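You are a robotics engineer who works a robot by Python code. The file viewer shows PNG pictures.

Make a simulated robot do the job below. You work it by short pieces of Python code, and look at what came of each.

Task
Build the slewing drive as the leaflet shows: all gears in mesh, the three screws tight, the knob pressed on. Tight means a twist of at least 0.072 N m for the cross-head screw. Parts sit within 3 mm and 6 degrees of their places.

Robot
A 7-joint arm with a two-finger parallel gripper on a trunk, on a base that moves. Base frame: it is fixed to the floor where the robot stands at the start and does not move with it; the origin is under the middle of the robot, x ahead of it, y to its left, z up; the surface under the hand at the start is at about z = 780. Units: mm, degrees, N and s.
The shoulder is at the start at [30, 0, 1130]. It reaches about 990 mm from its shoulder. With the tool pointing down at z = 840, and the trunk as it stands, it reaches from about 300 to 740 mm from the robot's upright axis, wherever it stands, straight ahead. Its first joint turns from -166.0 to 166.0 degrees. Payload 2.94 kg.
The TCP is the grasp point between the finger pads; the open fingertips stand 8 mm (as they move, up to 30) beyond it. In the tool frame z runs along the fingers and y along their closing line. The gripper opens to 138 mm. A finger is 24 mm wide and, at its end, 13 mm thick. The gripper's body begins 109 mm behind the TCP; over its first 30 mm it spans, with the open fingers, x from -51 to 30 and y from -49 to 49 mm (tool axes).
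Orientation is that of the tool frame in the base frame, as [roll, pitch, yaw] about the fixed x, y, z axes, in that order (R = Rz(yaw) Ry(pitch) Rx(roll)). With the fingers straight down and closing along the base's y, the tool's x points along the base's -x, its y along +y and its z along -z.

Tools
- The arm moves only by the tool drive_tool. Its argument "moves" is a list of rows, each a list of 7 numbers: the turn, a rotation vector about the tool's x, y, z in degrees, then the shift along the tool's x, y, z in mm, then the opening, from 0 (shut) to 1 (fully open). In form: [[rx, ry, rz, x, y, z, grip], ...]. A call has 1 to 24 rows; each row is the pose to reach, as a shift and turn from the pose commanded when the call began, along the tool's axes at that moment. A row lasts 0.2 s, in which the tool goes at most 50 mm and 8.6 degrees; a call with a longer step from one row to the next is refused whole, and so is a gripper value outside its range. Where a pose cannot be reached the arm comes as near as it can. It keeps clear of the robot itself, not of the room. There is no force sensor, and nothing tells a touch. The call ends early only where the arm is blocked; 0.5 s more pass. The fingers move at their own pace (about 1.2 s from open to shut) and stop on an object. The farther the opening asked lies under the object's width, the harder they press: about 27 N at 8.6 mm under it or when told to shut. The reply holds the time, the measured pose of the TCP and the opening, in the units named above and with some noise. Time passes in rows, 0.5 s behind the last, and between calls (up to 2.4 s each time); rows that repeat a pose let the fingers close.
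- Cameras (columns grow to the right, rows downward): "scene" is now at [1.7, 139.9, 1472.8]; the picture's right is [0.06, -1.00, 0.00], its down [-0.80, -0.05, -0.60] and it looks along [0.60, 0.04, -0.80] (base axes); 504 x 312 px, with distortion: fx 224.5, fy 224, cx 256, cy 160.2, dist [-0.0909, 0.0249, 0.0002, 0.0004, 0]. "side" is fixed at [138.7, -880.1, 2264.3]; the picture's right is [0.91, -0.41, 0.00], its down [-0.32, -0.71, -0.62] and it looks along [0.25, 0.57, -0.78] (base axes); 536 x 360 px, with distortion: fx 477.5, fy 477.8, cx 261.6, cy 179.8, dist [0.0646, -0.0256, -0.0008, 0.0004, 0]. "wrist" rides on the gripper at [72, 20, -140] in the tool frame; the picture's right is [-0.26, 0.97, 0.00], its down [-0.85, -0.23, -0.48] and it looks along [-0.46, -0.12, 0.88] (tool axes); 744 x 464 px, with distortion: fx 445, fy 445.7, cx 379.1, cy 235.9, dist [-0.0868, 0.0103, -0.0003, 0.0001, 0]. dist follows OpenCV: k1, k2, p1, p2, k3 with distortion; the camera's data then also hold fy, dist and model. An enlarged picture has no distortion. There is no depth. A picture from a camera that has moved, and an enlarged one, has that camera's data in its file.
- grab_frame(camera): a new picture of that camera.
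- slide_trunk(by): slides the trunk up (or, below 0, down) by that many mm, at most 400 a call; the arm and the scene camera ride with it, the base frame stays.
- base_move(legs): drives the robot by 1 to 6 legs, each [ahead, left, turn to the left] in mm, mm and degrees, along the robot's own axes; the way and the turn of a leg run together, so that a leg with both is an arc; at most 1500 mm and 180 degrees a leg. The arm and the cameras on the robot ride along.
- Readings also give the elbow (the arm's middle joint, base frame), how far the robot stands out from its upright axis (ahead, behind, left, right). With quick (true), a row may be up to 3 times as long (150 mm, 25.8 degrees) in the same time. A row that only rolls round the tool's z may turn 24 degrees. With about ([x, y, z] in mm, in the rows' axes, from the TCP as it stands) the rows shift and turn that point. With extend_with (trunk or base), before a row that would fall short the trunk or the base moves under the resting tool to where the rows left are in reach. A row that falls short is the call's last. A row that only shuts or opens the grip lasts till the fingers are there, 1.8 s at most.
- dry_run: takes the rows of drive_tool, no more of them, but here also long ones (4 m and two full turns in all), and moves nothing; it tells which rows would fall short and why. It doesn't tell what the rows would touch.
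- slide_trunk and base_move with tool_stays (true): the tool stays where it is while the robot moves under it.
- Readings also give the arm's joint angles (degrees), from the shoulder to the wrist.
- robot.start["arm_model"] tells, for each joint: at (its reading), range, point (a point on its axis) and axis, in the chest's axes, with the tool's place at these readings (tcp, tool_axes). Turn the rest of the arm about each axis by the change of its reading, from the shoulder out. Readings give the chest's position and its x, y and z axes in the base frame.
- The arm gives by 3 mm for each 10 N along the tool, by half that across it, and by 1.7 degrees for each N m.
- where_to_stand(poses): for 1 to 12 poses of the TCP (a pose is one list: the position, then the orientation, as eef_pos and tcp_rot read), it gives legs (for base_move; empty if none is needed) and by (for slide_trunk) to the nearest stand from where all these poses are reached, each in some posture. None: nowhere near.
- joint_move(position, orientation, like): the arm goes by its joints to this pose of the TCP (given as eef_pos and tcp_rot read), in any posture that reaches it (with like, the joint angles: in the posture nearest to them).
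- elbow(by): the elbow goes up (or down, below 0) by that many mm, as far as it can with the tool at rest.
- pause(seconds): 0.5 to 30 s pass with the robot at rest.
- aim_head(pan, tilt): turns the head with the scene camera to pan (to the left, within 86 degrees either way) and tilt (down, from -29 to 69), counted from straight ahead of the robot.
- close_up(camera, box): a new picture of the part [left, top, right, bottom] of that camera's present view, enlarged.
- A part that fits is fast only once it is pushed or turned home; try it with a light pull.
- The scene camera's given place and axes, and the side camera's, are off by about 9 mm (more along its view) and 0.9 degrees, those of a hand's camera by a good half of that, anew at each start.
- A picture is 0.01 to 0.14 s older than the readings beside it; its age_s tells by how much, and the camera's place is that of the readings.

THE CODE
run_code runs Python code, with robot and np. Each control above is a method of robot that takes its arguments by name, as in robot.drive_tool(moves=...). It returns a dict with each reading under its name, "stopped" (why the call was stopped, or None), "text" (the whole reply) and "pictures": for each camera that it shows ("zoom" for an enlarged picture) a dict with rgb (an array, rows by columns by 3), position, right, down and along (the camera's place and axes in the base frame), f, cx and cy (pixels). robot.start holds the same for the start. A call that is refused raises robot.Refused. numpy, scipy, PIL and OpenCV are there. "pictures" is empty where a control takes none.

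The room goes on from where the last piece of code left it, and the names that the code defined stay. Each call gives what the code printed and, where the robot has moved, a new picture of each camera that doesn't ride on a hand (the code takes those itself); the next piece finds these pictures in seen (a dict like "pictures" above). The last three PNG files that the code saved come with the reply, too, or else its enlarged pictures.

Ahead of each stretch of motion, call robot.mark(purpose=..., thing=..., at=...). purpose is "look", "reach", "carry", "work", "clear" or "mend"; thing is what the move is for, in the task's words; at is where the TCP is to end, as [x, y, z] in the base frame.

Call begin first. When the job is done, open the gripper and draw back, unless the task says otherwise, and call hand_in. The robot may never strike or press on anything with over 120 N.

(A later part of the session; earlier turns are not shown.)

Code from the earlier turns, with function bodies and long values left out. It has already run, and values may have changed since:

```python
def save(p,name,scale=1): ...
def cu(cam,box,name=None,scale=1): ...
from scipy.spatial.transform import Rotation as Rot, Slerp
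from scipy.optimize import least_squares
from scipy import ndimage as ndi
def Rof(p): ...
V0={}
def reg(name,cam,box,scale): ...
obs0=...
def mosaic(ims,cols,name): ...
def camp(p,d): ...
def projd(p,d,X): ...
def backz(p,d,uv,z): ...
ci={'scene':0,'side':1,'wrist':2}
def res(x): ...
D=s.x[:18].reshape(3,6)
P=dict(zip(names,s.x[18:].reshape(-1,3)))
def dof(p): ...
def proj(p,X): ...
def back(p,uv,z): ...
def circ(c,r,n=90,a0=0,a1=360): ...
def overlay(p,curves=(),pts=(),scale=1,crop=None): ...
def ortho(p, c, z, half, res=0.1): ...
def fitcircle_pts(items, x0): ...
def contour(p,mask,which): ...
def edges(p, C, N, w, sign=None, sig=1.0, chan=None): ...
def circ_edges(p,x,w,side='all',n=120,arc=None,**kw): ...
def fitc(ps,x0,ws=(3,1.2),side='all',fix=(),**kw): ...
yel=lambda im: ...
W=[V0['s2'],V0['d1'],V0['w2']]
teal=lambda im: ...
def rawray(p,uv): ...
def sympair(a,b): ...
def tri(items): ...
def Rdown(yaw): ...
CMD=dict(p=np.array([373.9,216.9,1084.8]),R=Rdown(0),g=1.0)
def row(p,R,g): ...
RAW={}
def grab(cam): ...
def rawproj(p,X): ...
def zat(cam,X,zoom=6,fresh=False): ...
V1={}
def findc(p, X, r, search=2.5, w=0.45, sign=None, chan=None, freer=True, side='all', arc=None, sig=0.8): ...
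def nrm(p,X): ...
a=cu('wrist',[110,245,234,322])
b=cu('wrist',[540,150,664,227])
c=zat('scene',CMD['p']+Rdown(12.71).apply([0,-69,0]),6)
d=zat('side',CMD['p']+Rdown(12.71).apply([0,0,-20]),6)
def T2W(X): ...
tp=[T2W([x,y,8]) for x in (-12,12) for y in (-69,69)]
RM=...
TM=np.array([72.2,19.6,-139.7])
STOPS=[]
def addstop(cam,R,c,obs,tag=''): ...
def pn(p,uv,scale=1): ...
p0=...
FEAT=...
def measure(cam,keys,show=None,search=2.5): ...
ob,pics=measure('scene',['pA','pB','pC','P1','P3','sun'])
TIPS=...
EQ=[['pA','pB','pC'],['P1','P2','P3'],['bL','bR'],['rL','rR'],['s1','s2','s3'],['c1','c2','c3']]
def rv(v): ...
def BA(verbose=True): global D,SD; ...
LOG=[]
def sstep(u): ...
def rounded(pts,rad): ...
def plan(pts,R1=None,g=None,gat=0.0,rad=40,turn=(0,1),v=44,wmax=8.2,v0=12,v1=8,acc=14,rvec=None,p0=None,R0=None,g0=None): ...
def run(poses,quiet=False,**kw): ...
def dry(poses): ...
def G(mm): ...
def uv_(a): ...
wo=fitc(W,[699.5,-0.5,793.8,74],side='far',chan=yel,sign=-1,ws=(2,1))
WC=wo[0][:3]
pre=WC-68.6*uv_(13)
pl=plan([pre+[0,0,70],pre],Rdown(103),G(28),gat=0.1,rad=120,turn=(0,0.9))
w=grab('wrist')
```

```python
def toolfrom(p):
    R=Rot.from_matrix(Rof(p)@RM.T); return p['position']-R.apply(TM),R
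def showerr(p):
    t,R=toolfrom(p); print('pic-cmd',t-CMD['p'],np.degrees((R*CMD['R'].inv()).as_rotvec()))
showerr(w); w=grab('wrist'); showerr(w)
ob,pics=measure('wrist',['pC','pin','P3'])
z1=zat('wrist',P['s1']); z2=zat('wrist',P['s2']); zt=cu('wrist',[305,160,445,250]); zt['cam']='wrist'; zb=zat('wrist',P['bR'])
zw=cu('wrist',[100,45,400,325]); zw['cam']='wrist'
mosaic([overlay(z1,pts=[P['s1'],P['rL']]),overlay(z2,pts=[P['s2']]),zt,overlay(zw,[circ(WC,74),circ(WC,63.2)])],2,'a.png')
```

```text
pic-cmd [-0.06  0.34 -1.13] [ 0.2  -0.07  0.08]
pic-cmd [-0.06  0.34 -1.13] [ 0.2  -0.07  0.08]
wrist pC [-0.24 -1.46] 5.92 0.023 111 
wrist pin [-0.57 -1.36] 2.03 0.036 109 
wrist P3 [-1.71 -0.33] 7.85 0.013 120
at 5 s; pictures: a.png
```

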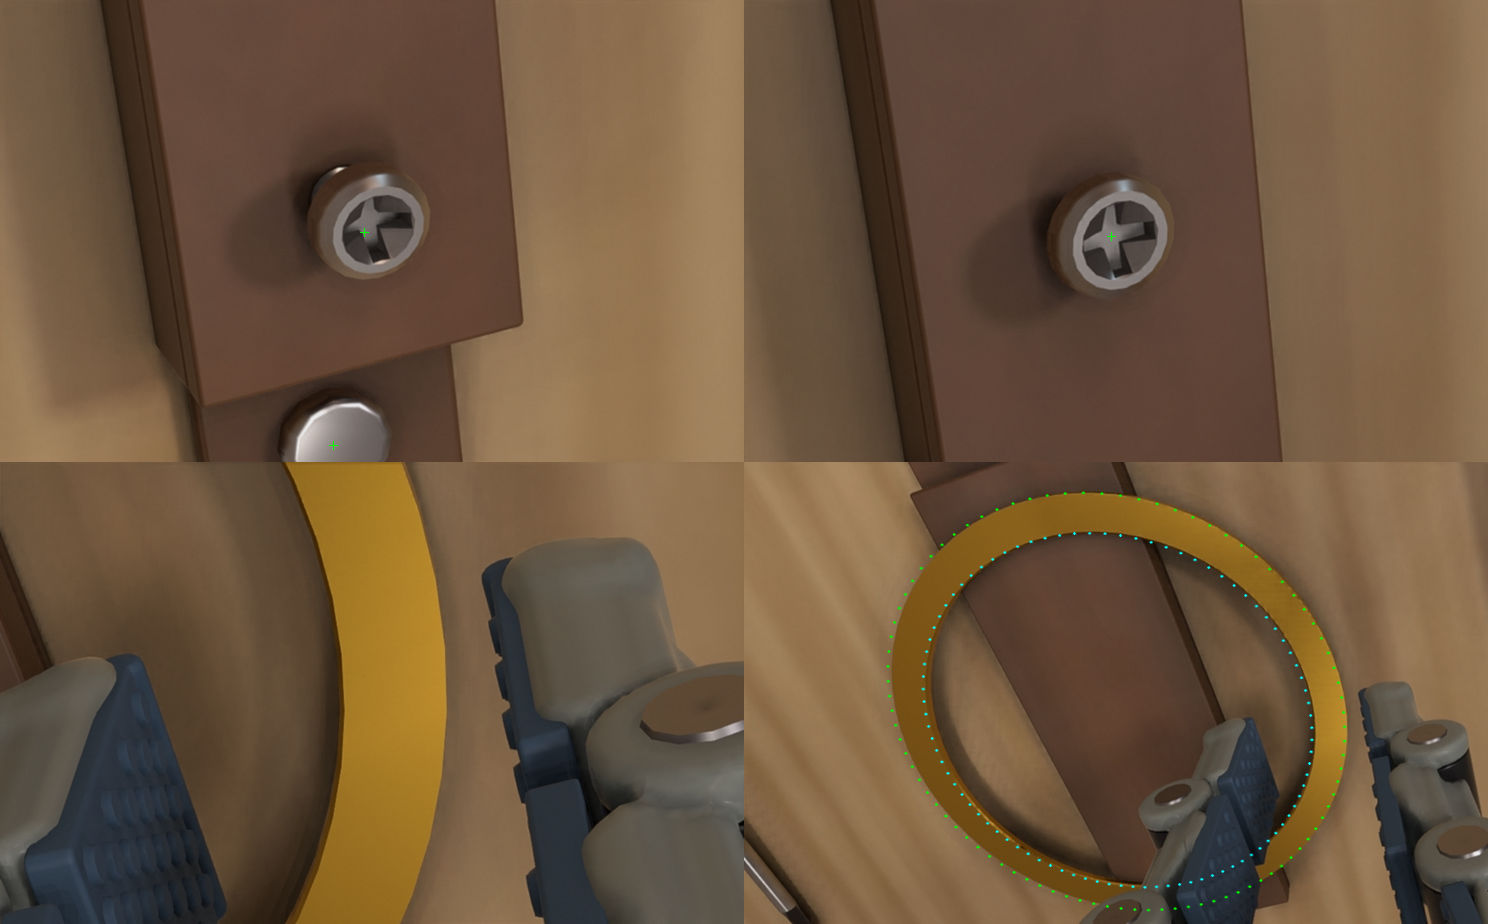

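```python
def toolest():
    p=RAW['wrist'] if 'wrist' in RAW else grab('wrist'); t,R=toolfrom(p); L=LOG[-1]
    t2=L[0]+L[2]; R2=Rot.from_rotvec(np.radians(L[3]))*L[1]
    Rm=R*Rot.from_rotvec(0.5*(R.inv()*R2).as_rotvec()); return 0.5*(t+t2),Rm
def wstop(ob,tag=''):
    t,R=toolest(); i=addstop('wrist',R.as_matrix()@RM,t+R.apply(TM),ob,tag); STOPS[i]['cmd']=(CMD['p'].copy(),CMD['R']); return i
def bind(p,i=-1):
    # give picture p the fitted camera pose of stop i
    s=STOPS[i]; d=D[ci[s['cam']]]+s['e']; R=s['R']@rv(d[3:]); p['position']=s['c']+s['R']@d[:3]; p['right'],p['down'],p['along']=R.T; p['d']=np.zeros(6); return p
def HE():
    d=D[2]; return TM+RM@d[:3],RM@rv(d[3:])
def toolfit(i=-1):
    s=STOPS[i]; d=D[2]+s['e']; Rc=s['R']@rv(d[3:]); c=s['c']+s['R']@d[:3]; t,Rh=HE(); R=Rot.from_matrix(Rc@Rh.T); return c-R.apply(t),R
def intool(p):
    # the same picture with its camera pose in the tool frame
    t,Rh=HE(); q=dict(p); q['position']=t; q['right'],q['down'],q['along']=Rh.T; q['d']=np.zeros(6); return q
for k in ['s1','s2','s3']: FEAT[k]=(3.8,-1)
ob2,_=measure('wrist',['s1','s2']); ob.update(ob2); ob.pop('pin')
ob['rL']=(*pn(z1,(342,441)),3/z1['f'])
x=findc(zb,P['bR'],4.2); print(x)
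wstop(ob,'prewasher'); BA()
t,R=toolfit(); print('tool fit - cmd',t-CMD['p'],np.degrees((R*CMD['R'].inv()).as_rotvec()))
bind(zw)
Wv=[V0['s2'],V0['d1'],zw]
print(fitc(Wv,[*WC,74],chan=yel,sign=-1,ws=(2,1),side='far'),fitc(Wv,[*WC,63.2],chan=yel,sign=1,ws=(2,1),side='near'))
print(fitc([zw],[*WC,74],chan=yel,sign=-1,ws=(2,1),side='far',fix=(3,)))
q=intool(zt)
def tipfit(q,obs):
    def f(x): return np.concatenate([proj(q,[x[0]+sx*12.1,x[1]+sy*x[2],x[3]])-uv for (sx,sy),uv in obs])
    s=least_squares(f,[0,0,14,29]); return s.x,np.abs(s.fun).max()
print(tipfit(q,[((1,-1),(139,652-462)),((-1,-1),(229,912-462)),((1,1),(480,562-462))]))
mosaic([overlay(q,pts=[[sx*12.1,sy*13.8,30] for sx in (1,-1) for sy in (1,-1)]),overlay(zb,[circ(x[0][:3],x[0][3],30)])],2,'a.png')
```

```text
wrist s1 [-1.06 -0.17] 3.61 0.012 119 
wrist s2 [-0.72  0.3 ] 3.61 0.011 119 
(array([514.85,  73.63, 784.7 ,   4.27]), np.float64(0.09637006519073665), 107)
D [ 4.21 -5.12  0.21  0.21 -0.19 -0.32] sd [0.3  0.38 0.53 0.08 0.07 0.07] cost 23.5 100 tip [12.17  7.84] pin [492.9  163.97 829.34] posts z 824.4549591787129 last e [-0.08  0.04 -0.15 -0.01 -0.    0.01]
tool fit - cmd [ 0.76  0.45 -0.6 ] [ 0.26 -0.    0.04]
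(array([699.22,  -0.25, 793.98,  73.63]), np.float64(0.09455140163198905), 203) (array([699.12,  -0.1 , 793.05,  62.9 ]), np.float64(0.09052013130490977), 152)
(array([699.58,   0.07, 792.91,  74.  ]), np.float64(0.026586116993605913), 74)
(array([ 1.43,  0.51, 13.68, 25.68]), np.float64(2.315787664700565))
at 5 s; pictures: a.png
```

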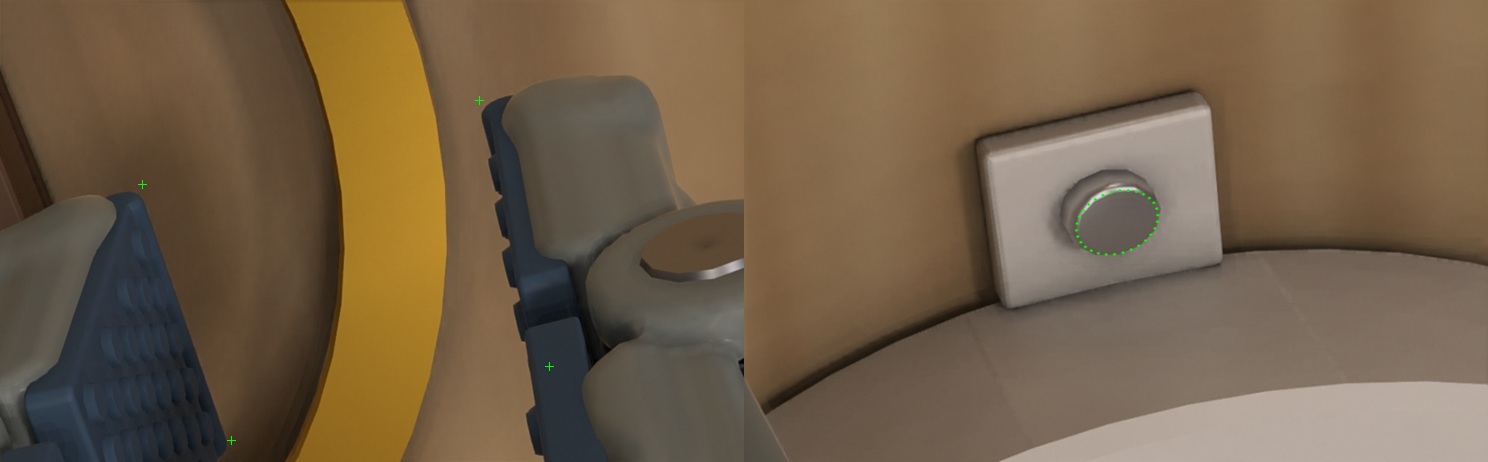

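```python
WC=np.array([699.4,0.0,793.0])
for uv,z in [((1183-744,640-462),790),((1192-744,636-462),780)]:
    B=back(zw,uv,z); print(B,(B-WC)@uv_(13))
def tipfit0(q,obs):
    def f(x): return np.concatenate([proj(q,[sx*12.1,x[0]+sy*x[1],x[2]])-uv for (sx,sy),uv in obs])
    s=least_squares(f,[0,14,29]); return s.x,np.abs(s.fun).max()
print(tipfit0(q,[((1,-1),(139,652-462)),((-1,-1),(229,912-462)),((1,1),(480,562-462))]))
OFF=t-CMD['p']
tg=WC-68.3*uv_(13); tg[2]=816.2
robot.mark(purpose='reach',thing='washer',at=[float(x) for x in tg])
pl=plan([tg-OFF],v=25,v1=5); r=run(pl+[(tg-OFF,CMD['R'],0.0)])
w=grab('wrist'); showerr(w)
zt=cu('wrist',[305,160,445,250]); zt['cam']='wrist'
grab('scene');grab('side')
mosaic([w,zt,overlay(zat('scene',tg-[0,0,25]),scale=1.4),overlay(zat('side',tg-[0,0,25]),scale=1.3)],2,'a.png')
```

```text
[676.25 -29.63 790.  ] -29.222375863336392
[675.44 -27.83 780.  ] -29.606436830877485
(array([ 0.02, 13.95, 29.  ]), np.float64(4.338397696154175))
t 7.2 rows 5 cmd [632.09 -15.82 816.8 ] err [ 1.71 -0.38 -0.2 ] [0.27 0.16 0.  ] grip 11.9 q [10.7, 40.2, -10.2, 113.5, 14.6, 27.5, -121.8] chest z 1131.7 
pic-cmd [ 0.93 -0.28 -0.22] [ 0.14  0.01 -0.  ]
at 7 s; pictures: scene, side, a.png
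```

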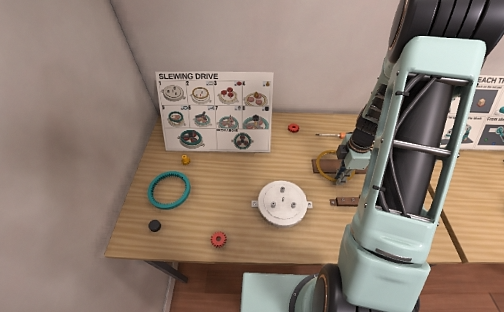

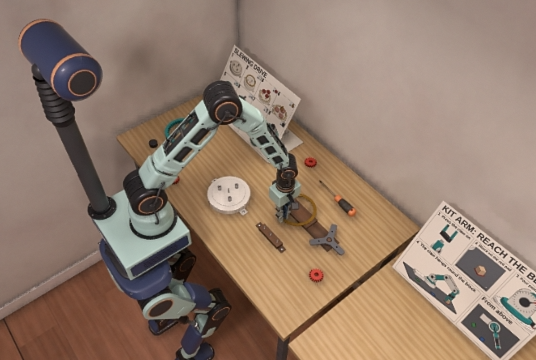

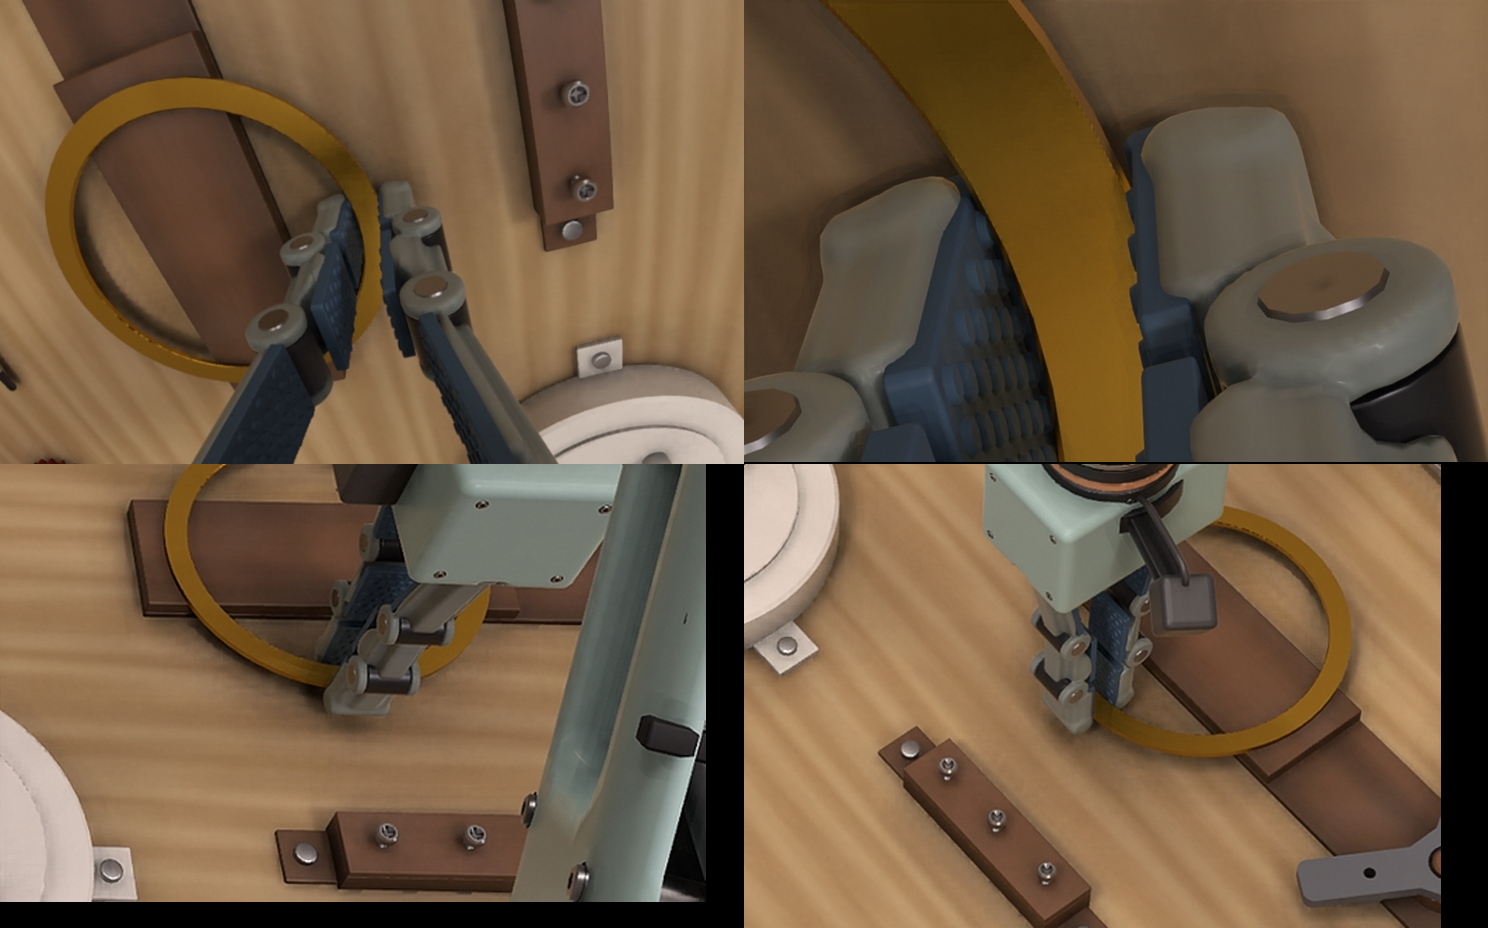

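```python
FEAT['s1']=FEAT['s2']=FEAT['s3']=(3.62,-1); FEAT['bR']=FEAT['bL']=FEAT['rL']=FEAT['rR']=(4.27,None)
ob,_=measure('wrist',['s1','s2','bR','rL']); wstop(ob,'washer'); BA()
t,R=toolfit(); print('tool fit - cmd',t-CMD['p'],np.degrees((R*CMD['R'].inv()).as_rotvec()))
C0=P['pin'].copy()
pre=C0+68.5*uv_(110); pre[2]=848
p0=CMD['p']
pl=plan([[*p0[:2],895],[*pre[:2],895],pre],Rdown(20),rad=35,turn=(0.12,0.85),v=40); print(len(pl))
robot.mark(purpose='carry',thing='washer',at=[float(x) for x in pre])
r=run(pl); w=grab('wrist'); showerr(w)
ob,_=measure('wrist',['pA','pB','pC','pin','bR']); 
grab('scene');grab('side')
mosaic([w,overlay(zat('scene',C0,5),scale=1.4),overlay(zat('side',C0),scale=1.3)],2,'a.png')
```

```text
wrist s1 [-0.13  0.14] 3.63 0.015 115 
wrist s2 [-0.11  0.03] 3.63 0.011 118 
wrist bR [-0.32  0.88] 4.3 0.09 106 
wrist rL [-0.14  0.51] 4.36 0.067 115 
D [ 4.22 -5.17  0.3   0.2  -0.19 -0.33] sd [0.3  0.38 0.52 0.08 0.07 0.07] cost 25.8 108 tip [12.17  7.89] pin [493.08 163.96 829.46] posts z 824.5768301474853 last e [ 0.25 -0.05  0.34  0.03  0.01 -0.01]
tool fit - cmd [ 1.05 -0.27 -0.57] [0.18 0.09 0.01]
16
t 11.0 rows 16 cmd [469.65 228.33 848.  ] err [ 1.35 -0.23  0.4 ] [0.03 0.22 0.1 ] grip 11.9 q [-43.9, 28.3, -24.0, 133.8, 30.1, 22.9, -13.1] chest z 1128.4 
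pic-cmd [ 1.32 -0.38 -0.54] [-0.01  0.19  0.16]
wrist pA [-0.23 -0.07] 5.98 0.024 104 
wrist pB [ 0.09 -0.15] 5.94 0.011 107 
wrist pC [0.14 0.1 ] 6.02 0.037 115 
wrist pin [ 0.01 -0.02] 1.66 0.013 120 
wrist bR [2.38 0.5 ] 4.14 0.126 92 REJECT
at 11 s; pictures: scene, side, a.png
```

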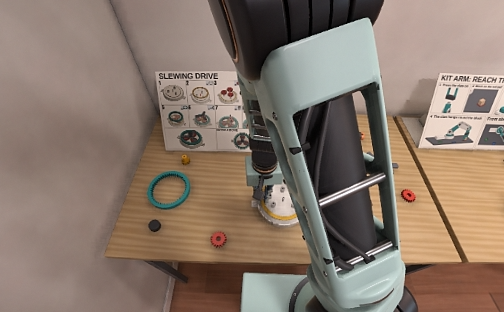

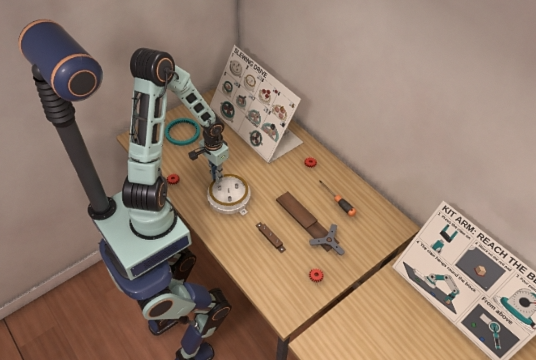

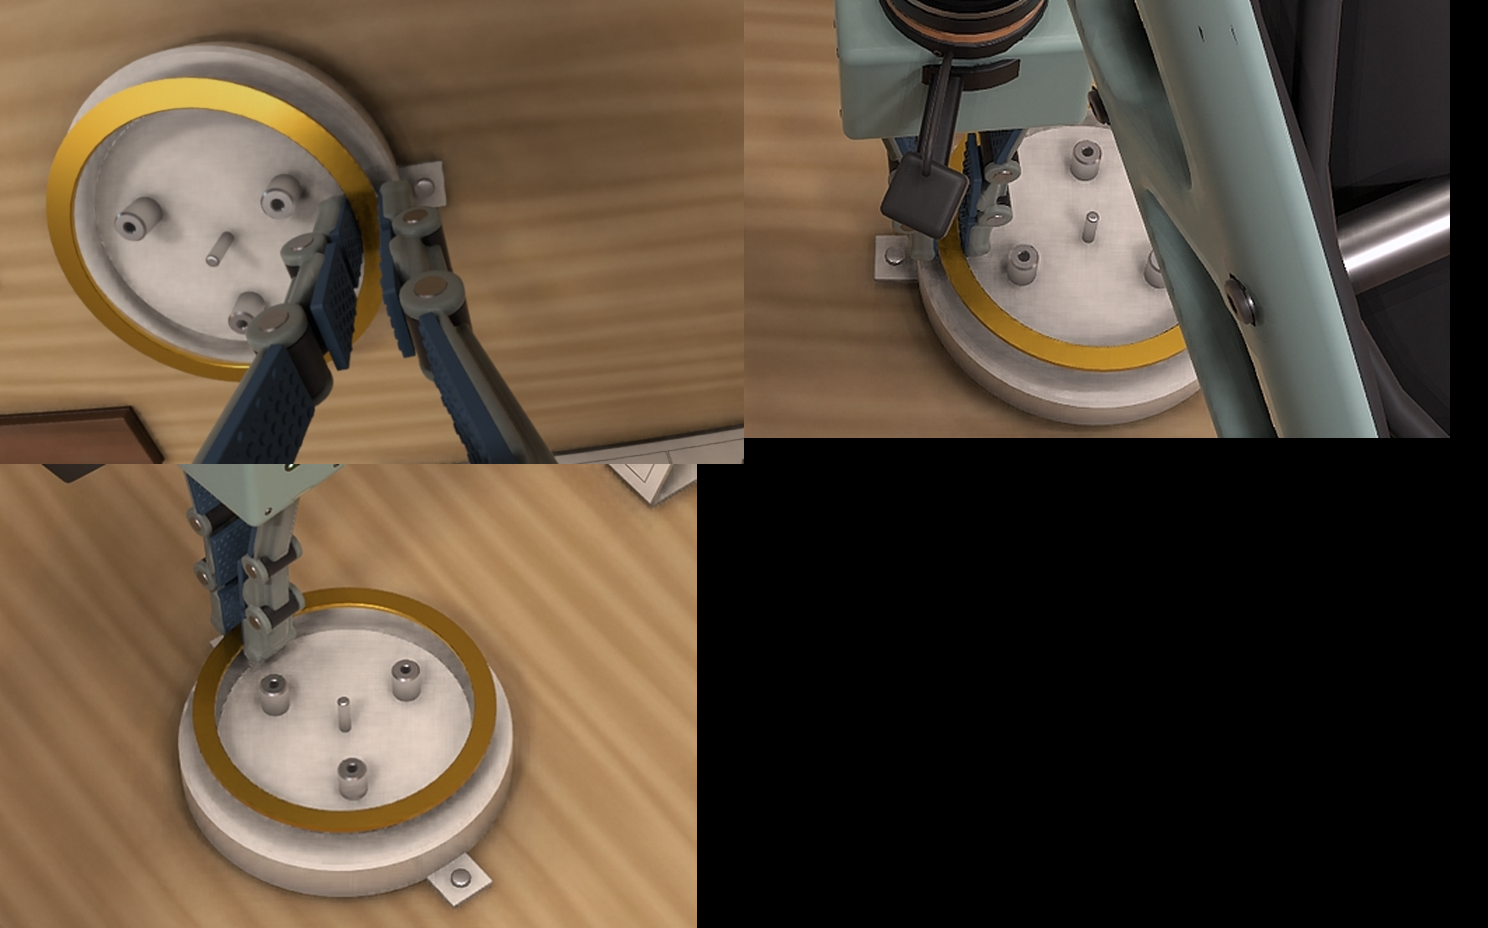

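```python
wstop(ob,'washer preplace'); BA()
t,R=toolfit(); OFF=t-CMD['p']; print('tool fit - cmd',OFF,np.degrees((R*CMD['R'].inv()).as_rotvec()))
def wz(box,b=True):
    p=cu('wrist',box); p['cam']='wrist'; return bind(p) if b else p
zs=[wz([40,60,226,176]),wz([190,60,376,176]),wz([40,170,226,286]),wz([70,275,256,391])]
def fit3(ps,c0,r,chan,sign,side,n0=(0,0),ws=(1.5,.6),freer=False):
    # tilted circle of known radius
    x=np.array([*c0,*n0,r],float)
    def frame(x): return Rot.from_rotvec(np.radians([x[3],x[4],0]))
    for w in ws:
        E=[]
        for p in ps:
            U=frame(x).apply(circ([0,0,0],1,240)); C=x[:3]+x[5]*U; uv,b,ok=edges(p,C,U,w,sign=sign,chan=chan)
            f=((camp(p,dof(p))[0]-C)*U).sum(1); ok&=b>0.3*np.median(b[ok]) if ok.any() else ok
            if side=='far': ok&=f<0
            if side=='near': ok&=f>0
            E.append((p,uv[ok]))
        def f(y):
            xx=np.r_[y,r] if not freer else y; n=frame(xx).apply([0,0,1]); o=[]
            for p,uv in E:
                c=camp(p,dof(p))[0]; d=back(p,uv,c[2]-100 if Rof(p)[2,2]<0 else c[2]+100)-c; B=c+d*(((xx[:3]-c)@n)/(d@n))[:,None]; o+=list(np.linalg.norm(B-xx[:3],axis=1)-xx[5])
            return np.array(o)
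        s=least_squares(f,x if freer else x[:5],loss='cauchy',f_scale=w/8); x[:len(s.x)]=s.x
    return x,np.median(np.abs(s.fun)),len(s.fun)
c0=t+R.apply([0,-68.5,23.2]); print(c0)
a=fit3(zs,c0,74,yel,-1,'far'); b=fit3(zs,c0,63,yel,1,'all'); print(a,b)
C0=P['pin'].copy()
z3=wz([60,90,184,167]); z4=wz([180,160,330,280])
mosaic([overlay(zs[0],[circ(a[0][:3],74),circ([*C0[:2],806],62.2)]),overlay(zs[2],[circ(a[0][:3],74),circ([*C0[:2],806],62.2),circ([*P['pC'][:2],806],7,30)]),overlay(z4,[circ([*C0[:2],806],2.75,16),circ([*P['pB'][:2],806],7,30)]),overlay(wz([190,30,400,160]),[circ([*C0[:2],803],81,200),circ([*C0[:2],780],82.2,200)])],2,'a.png')
```

```text
D [ 4.24 -5.31  0.23  0.17 -0.2  -0.32] sd [0.28 0.35 0.52 0.06 0.06 0.07] cost 27.6 116 tip [12.18  7.9 ] pin [493.21 163.92 829.43] posts z 824.5153762672778 last e [ 0.15 -0.12 -0.33 -0.01  0.03  0.02]
tool fit - cmd [ 1.08 -0.1   0.18] [0.04 0.2  0.13]
[494.23 163.93 824.86]
(array([494.24, 164.11, 824.57,   0.26,   0.44,  74.  ]), np.float64(0.021101090616504337), 112) (array([494.32, 163.75, 823.62,  -0.57,  -0.18,  63.  ]), np.float64(0.06040713423080035), 163)
at 11 s; pictures: a.png
```

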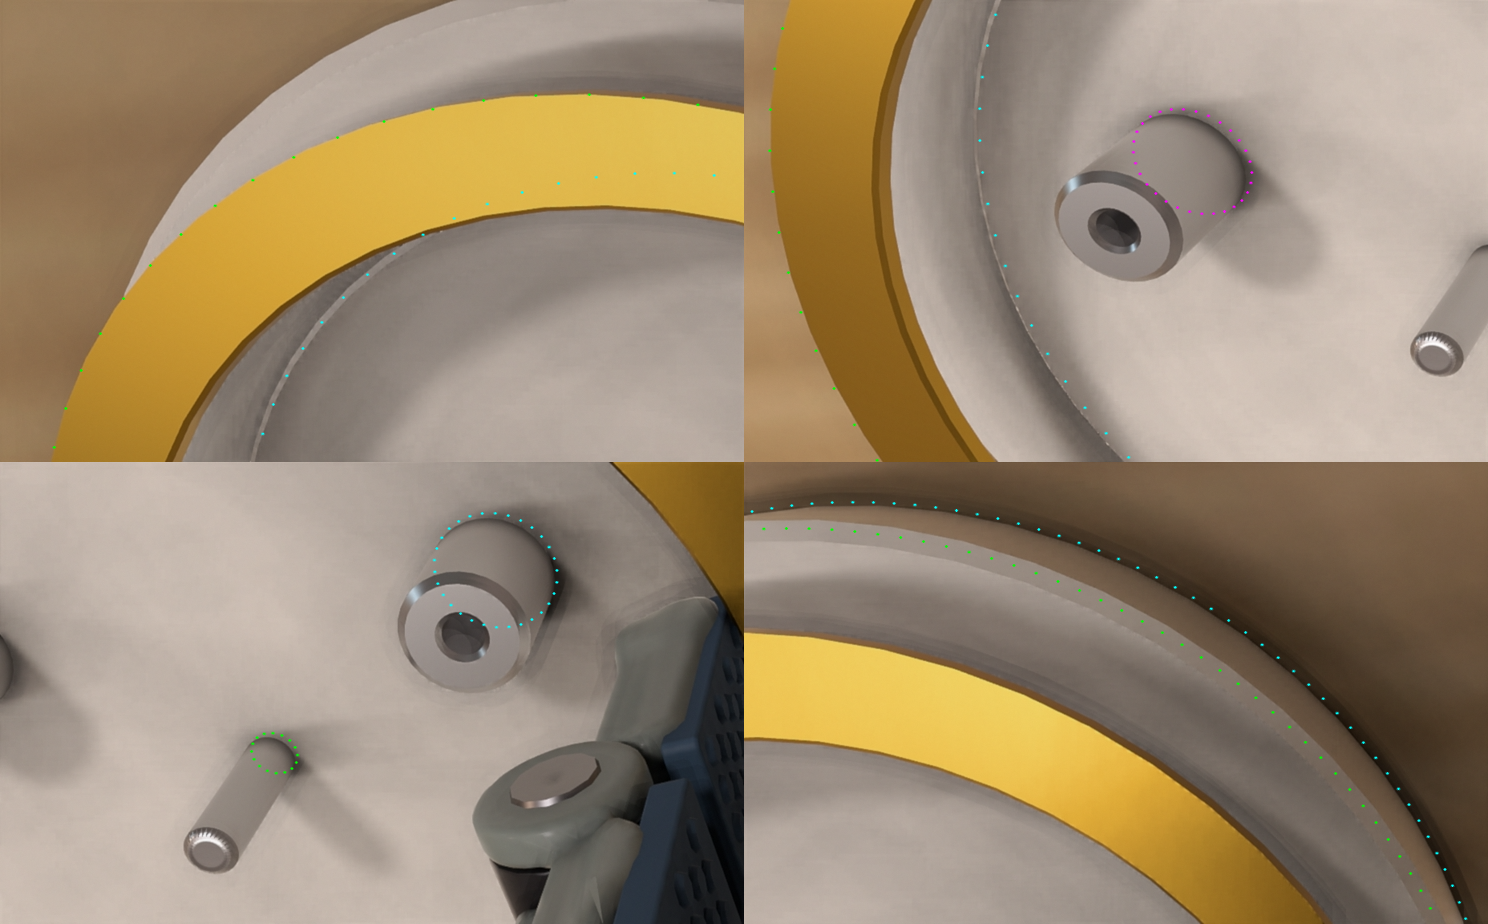

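```python
tg=CMD['p']+[-1.05,-0.1,0]; tg[2]=835.6
robot.mark(purpose='carry',thing='washer',at=[float(x) for x in tg])
r=run(plan([tg],v=8,v0=6,v1=3))
w=grab('wrist'); ob,_=measure('wrist',['pB','pC','pin']); wstop(ob,'washer place'); BA(); t,R=toolfit(); print(t-CMD['p'])
zs=[wz([40,60,226,176]),wz([190,60,376,176]),wz([40,170,226,286]),wz([70,275,256,391])]
a=fit3(zs,t+R.apply([0,-68.5,23.7]),74,yel,-1,'far'); print(a,P['pin']); save(w,'a.png')
```

```text
t 12.1 rows 2 cmd [468.6  228.23 835.6 ] err [1.8  0.37 0.7 ] [-0.03  0.09  0.1 ] grip 11.9 q [-43.3, 30.2, -23.1, 133.8, 33.1, 21.3, -15.8] chest z 1128.5 
wrist pB [-1.75 -0.12] 5.94 0.009 104 
wrist pC [-1.69  0.33] 5.97 0.02 114 
wrist pin [-1.86  0.13] 1.67 0.015 120 
D [ 4.22 -5.22  0.17  0.18 -0.19 -0.33] sd [0.28 0.34 0.52 0.06 0.06 0.06] cost 29.9 122 tip [12.18  7.85] pin [493.09 163.92 829.31] posts z 824.3799144727838 last e [ 0.01  0.67 -0.25 -0.03 -0.02  0.02]
[1.71 0.05 1.1 ]
(array([493.82, 164.29, 813.31,   0.17,   0.36,  74.  ]), np.float64(0.021755429210216448), 113) [493.09 163.92 829.31]
at 12 s; pictures: scene, side, a.png
```

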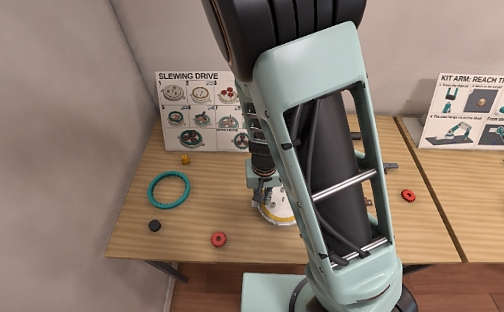

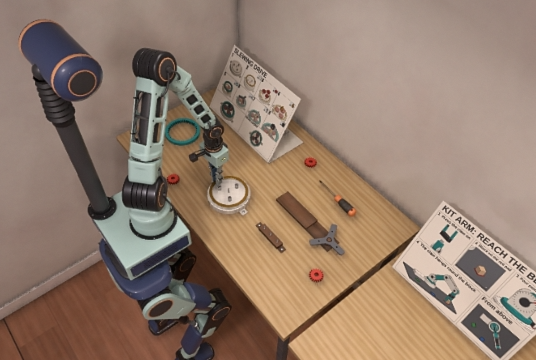

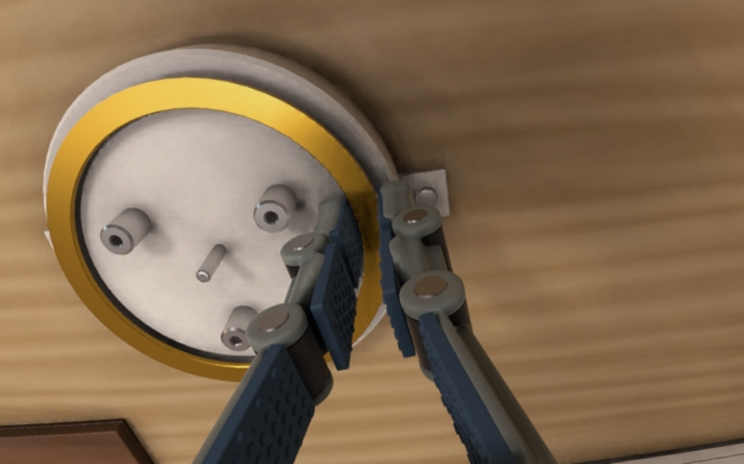

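```python
def onx(q,uv,x):
    c,R=camp(q,dof(q)); d=R@np.r_[(np.array(uv,float)-[q['cx'],q['cy']])/q['f'],1]; return c+d*(x-c[0])/d[0]
zq=intool(zt)
for x in (12.5,13.5,14.5):
    print(x,onx(intool(V1['fb']),(634,262),x),onx(zq,(702,244),x),onx(zq,(581,284),x))
print(onx(intool(V1['fb']),(77,98),12.15),onx(zq,(480,100),12.15),onx(zq,(381,132),12.15))
z=wz([285,170,409,247]); grab('side'); grab('scene')
mosaic([z,overlay(zat('side',t-[0,0,28]),scale=1.3)],2,'a.png')
```

```text
12.5 [ 12.5   83.33 -27.24] [12.5  27.5  -5.43] [12.5  19.53 -7.03]
13.5 [ 13.5   82.4  -28.99] [13.5  27.46 -7.52] [13.5  19.61 -9.09]
14.5 [ 14.5   81.47 -30.73] [14.5  27.41 -9.62] [ 14.5   19.7  -11.16]
[12.15 69.18  8.19] [12.15 13.93 29.87] [12.15  5.95 28.33]
at 12 s; pictures: a.png
```

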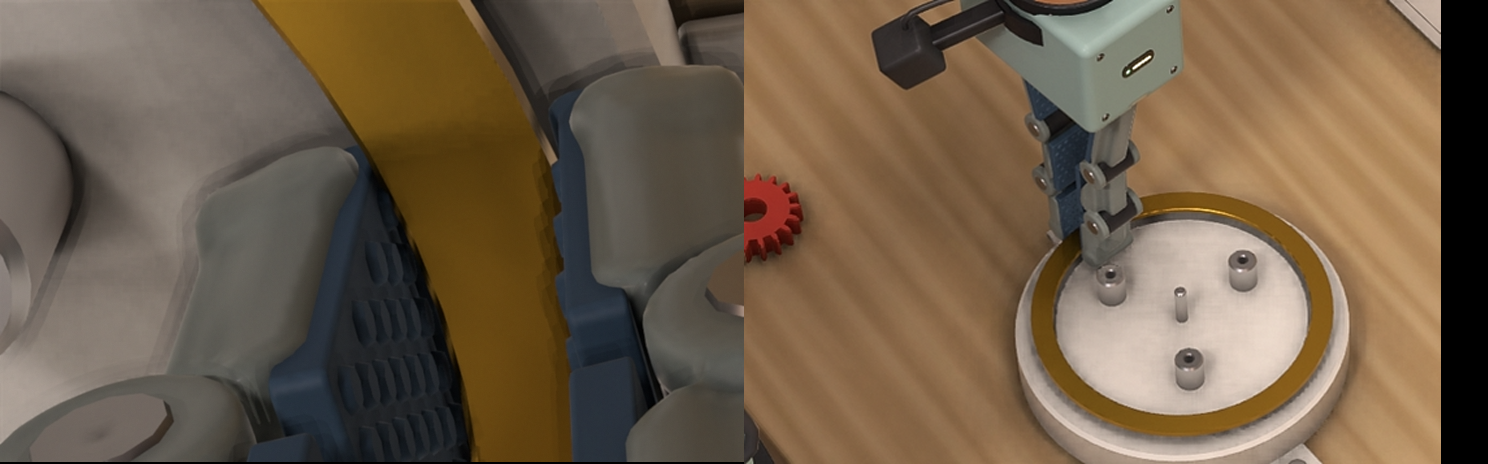

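```python
def tipz(g): return 30.1-63+np.sqrt(63**2-(g/2-21)**2)
tg=CMD['p']+[-0.7,-0.35,-0.6]
robot.mark(purpose='carry',thing='washer',at=[float(x) for x in tg])
r=run([(tg,CMD['R'],0.0),(tg,CMD['R'],0.0),(tg,CMD['R'],G(19))])
w=grab('wrist'); ob,_=measure('wrist',['pB','pC','pin']); wstop(ob,'washer released'); BA(); t,R=toolfit(); print(t-CMD['p'])
zs=[wz([40,50,226,166]),wz([190,50,376,166]),wz([40,160,226,276]),wz([70,265,256,381])]
a=fit3(zs,[*P['pin'][:2],807],74,yel,-1,'far',ws=(2.5,1,.6)); print(a,P['pin']); grab('side')
mosaic([w,zs[2],zs[1],overlay(zat('side',P['pin']),scale=1.3)],2,'a.png')
```

```text
t 13.0 rows 3 cmd [467.9  227.88 835.  ] err [1.7  0.82 2.1 ] [-0.03 -0.22  0.2 ] grip 19.2 q [-43.4, 30.0, -23.1, 134.2, 33.2, 20.8, -15.7] chest z 1128.5 
wrist pB [-1.46 -0.6 ] 5.96 0.009 103 
wrist pC [-1.49 -0.37] 5.98 0.016 112 
wrist pin [-1.53 -0.47] 1.68 0.016 120 
D [ 4.21 -5.19  0.17  0.19 -0.19 -0.33] sd [0.27 0.34 0.52 0.06 0.06 0.06] cost 30.6 128 tip [12.18  7.83] pin [493.02 163.91 829.28] posts z 824.3428393547925 last e [ 0.05  0.3   0.04 -0.02 -0.    0.  ]
[1.23 0.3  1.94]
(array([492.68, 164.46, 807.05,  -0.05,  -0.03,  74.  ]), np.float64(0.02242116579850517), 113) [493.02 163.91 829.28]
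at 13 s; pictures: scene, side, a.png
```

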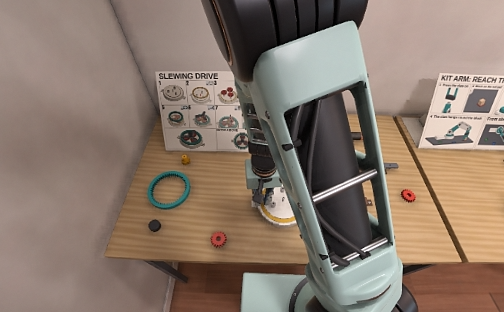

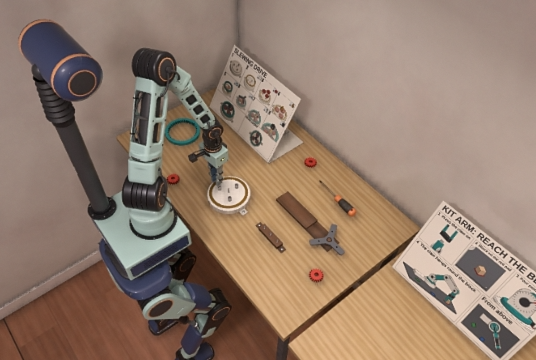

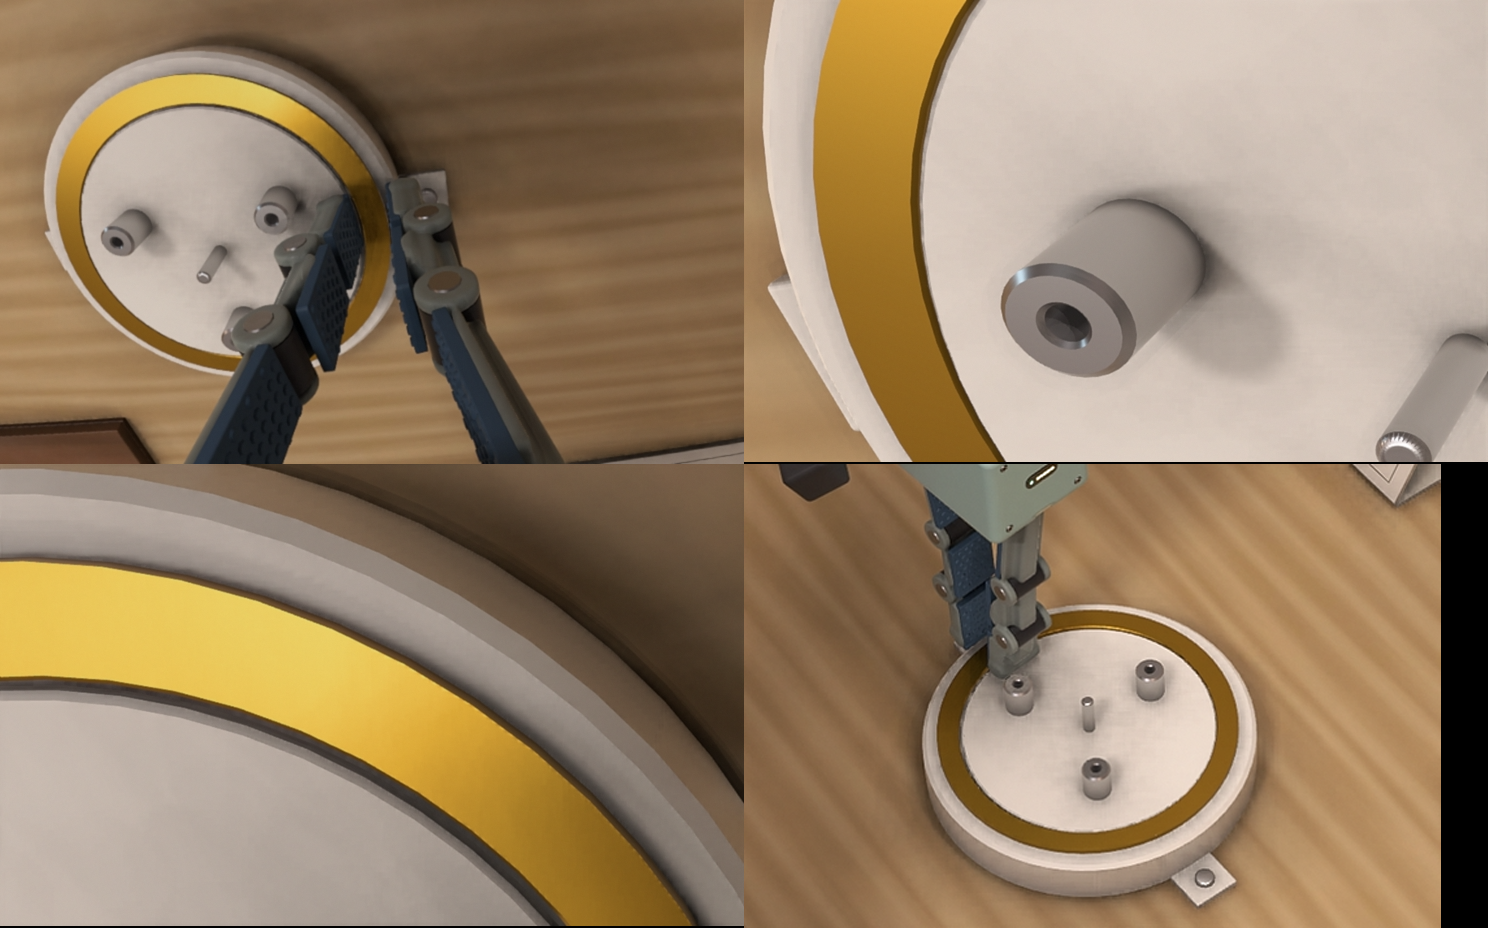

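```python
def phase(p,c,N,rs,chan,arc=None):
    a=np.linspace(0,2*np.pi,1440,endpoint=False); im=chan(p['rgb'].astype(np.float32)); F=0; A=0
    for r_ in rs:
        X=np.c_[c[0]+r_*np.cos(a),c[1]+r_*np.sin(a),np.full(len(a),c[2])]; uv=proj(p,X)
        v=ndi.map_coordinates(im,[uv[:,1],uv[:,0]],order=1,mode='nearest'); v=v-ndi.uniform_filter1d(v,int(round(1440/N)),mode='wrap')
        m=(uv[:,0]>0)&(uv[:,1]>0)&(uv[:,0]<im.shape[1]-1)&(uv[:,1]<im.shape[0]-1)
        if arc is not None: m&=np.any([((np.degrees(a)-a0)%360)<(a1-a0) for a0,a1 in arc],axis=0)
        F=F+(m*v*np.exp(1j*N*a)).sum(); A+=np.abs(m*v).sum()
    return (np.degrees(np.angle(F))/N)%(360/N),round(abs(F)/A,2)
red=lambda im:im[...,0]-1.3*im[...,1]
def teeth(c,ph,N,r): return [np.array(c)+r*uv_(ph+360/N*k) for k in range(N)]
grab('scene'); grab('side'); ims=[]; PH={}
for k in ['P1','P2','P3']:
    for cam in ['scene','side']:
        p=zat(cam,P[k]); x,e,n=findc(p,P[k],7.8,sign=1,w=.9); ph=phase(p,x[:3],18,[21,22,23],red); print(k,cam,x,ph)
        if cam=='scene': PH[k]=ph[0]; ims.append(overlay(p,pts=teeth(x[:3],ph[0],18,25),scale=2)[150:480,340:670])
mosaic(ims,3,'a.png')
```

```text
P1 scene [323.04 326.9  791.57   7.82] (np.float64(4.442221229301744), np.float64(0.66))
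P1 side [322.78 326.25 791.57   7.73] (np.float64(4.487700165198108), np.float64(0.71))
P2 scene [ 638.37 -267.64  791.57    7.78] (np.float64(4.383629177001114), np.float64(0.71))
P2 side [ 639.09 -267.56  791.57    7.75] (np.float64(4.381463226643888), np.float64(0.71))
P3 scene [857.53 188.32 791.57   8.14] (np.float64(4.1530950162146665), np.float64(0.14))
P3 side [857.7  186.44 791.57   7.71] (np.float64(11.496300043548008), np.float64(0.73))
at 13 s; pictures: a.png
```

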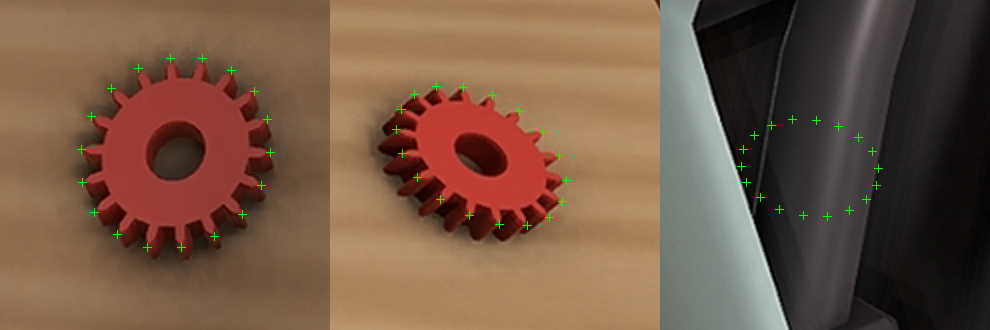

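```python
PH['P3']=11.5
def fl(x): return [float(v) for v in x]
p0=CMD['p']; tg=P['P1']*[1,1,0]+[-0.9,-0.3,814.0]
robot.mark(purpose='reach',thing='planet gear 1',at=fl(tg))
pl=plan([[*p0[:2],880],[*tg[:2],880],tg],Rdown(24.45),G(66),gat=0.16,rad=30,turn=(0.15,0.8),v=40,v1=5); print(len(pl))
r=run(pl+[(tg,Rdown(24.45),G(36))])
w=grab('wrist'); showerr(w); z=cu('wrist',[275,145,461,300]); z['cam']='wrist'
q=intool(z); x=findc(q,[0,0,22.5],7.85,sign=1); print(x)
mosaic([w,overlay(q,[circ(x[0][:3],x[0][3],40),circ(x[0][:3],25,72)])],2,'a.png')
```

```text
10
t 16.0 rows 11 cmd [322.25 326.7  814.  ] err [ 0.95 -1.5   1.7 ] [-0.45  0.02 -0.05] grip 37.7 q [-69.7, 32.2, -17.7, 136.8, 36.6, 15.6, 7.3] chest z 1129.6 
pic-cmd [-0.97 -2.07  1.45] [-0.38 -0.02  0.02]
(array([ 2.52, -1.21, 22.5 ,  7.71]), np.float64(0.14339296703604054), 88)
at 16 s; pictures: scene, side, a.png
```

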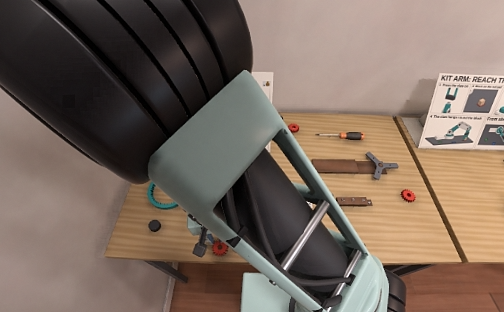

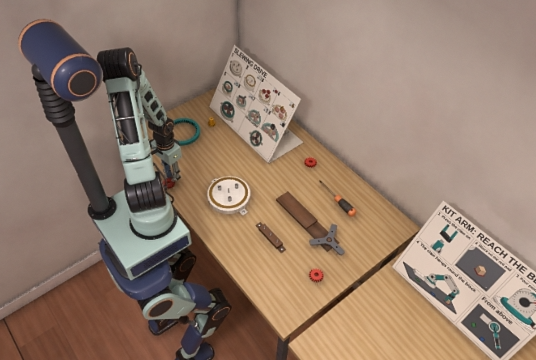

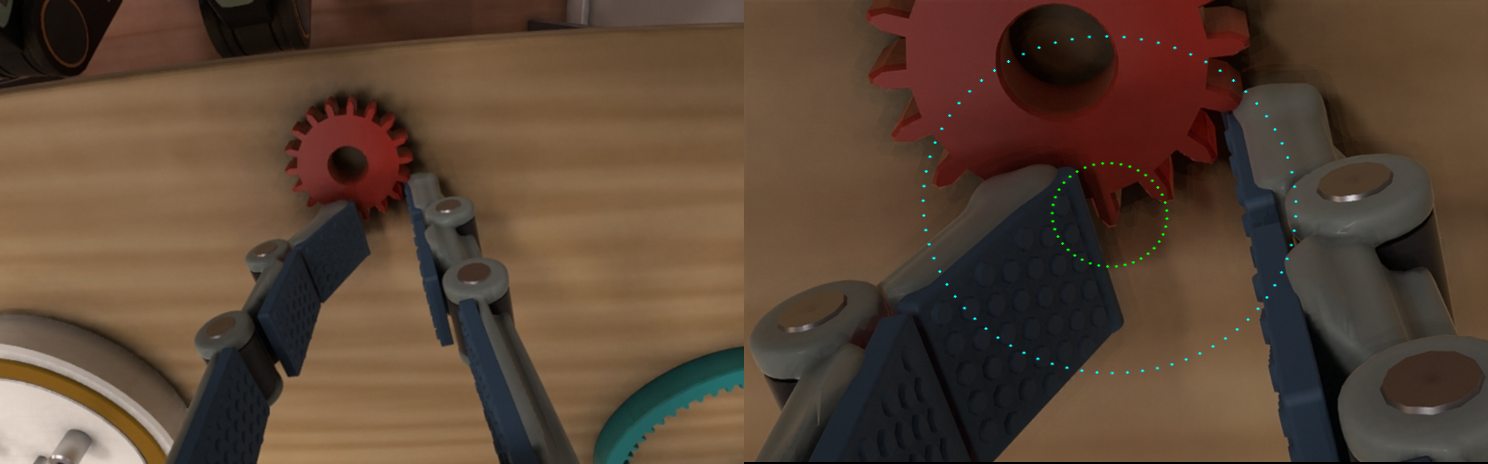

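```python
t,R=toolest(); z=cu('wrist',[255,90,441,235]); z['cam']='wrist'
B=back(z,(np.array([348,164])-[255,90])*z['f']/445,791.6); x=findc(z,B,7.85,sign=1,search=5); print(x,P['P1'],t)
print(phase(z,x[0][:3],18,[21,22,23],red))
grab('side');grab('scene')
mosaic([overlay(z,[circ(x[0][:3],x[0][3],40),circ(x[0][:3],25,72),circ(P['P1'],25,72)]),overlay(zat('scene',P['P1']),[circ(P['P1'],25,72)],scale=1.4),overlay(zat('side',P['P1']),[circ(P['P1'],25,72)],scale=1.3)],2,'a.png')
for q_ in pl: print(q_[0],round(q_[2]*138))
```

```text
(array([300.95, 306.61, 791.6 ,   7.9 ]), np.float64(0.13294773946277427), 92) [323.15 327.   791.57] [322.24 324.92 815.57]
(np.float64(8.712707949199666), np.float64(0.29))
[467.9  227.88 846.9 ] 19
[463.37 230.96 870.13] 19
[436.31 249.32 880.  ] 66
[405.11 270.48 880.  ] 66
[373.91 291.65 880.  ] 66
[342.73 312.81 879.74] 66
[323.19 326.07 860.43] 66
[322.25 326.7  836.31] 66
[322.25 326.7  820.82] 66
[322.25 326.7  814.  ] 66
at 16 s; pictures: a.png
```

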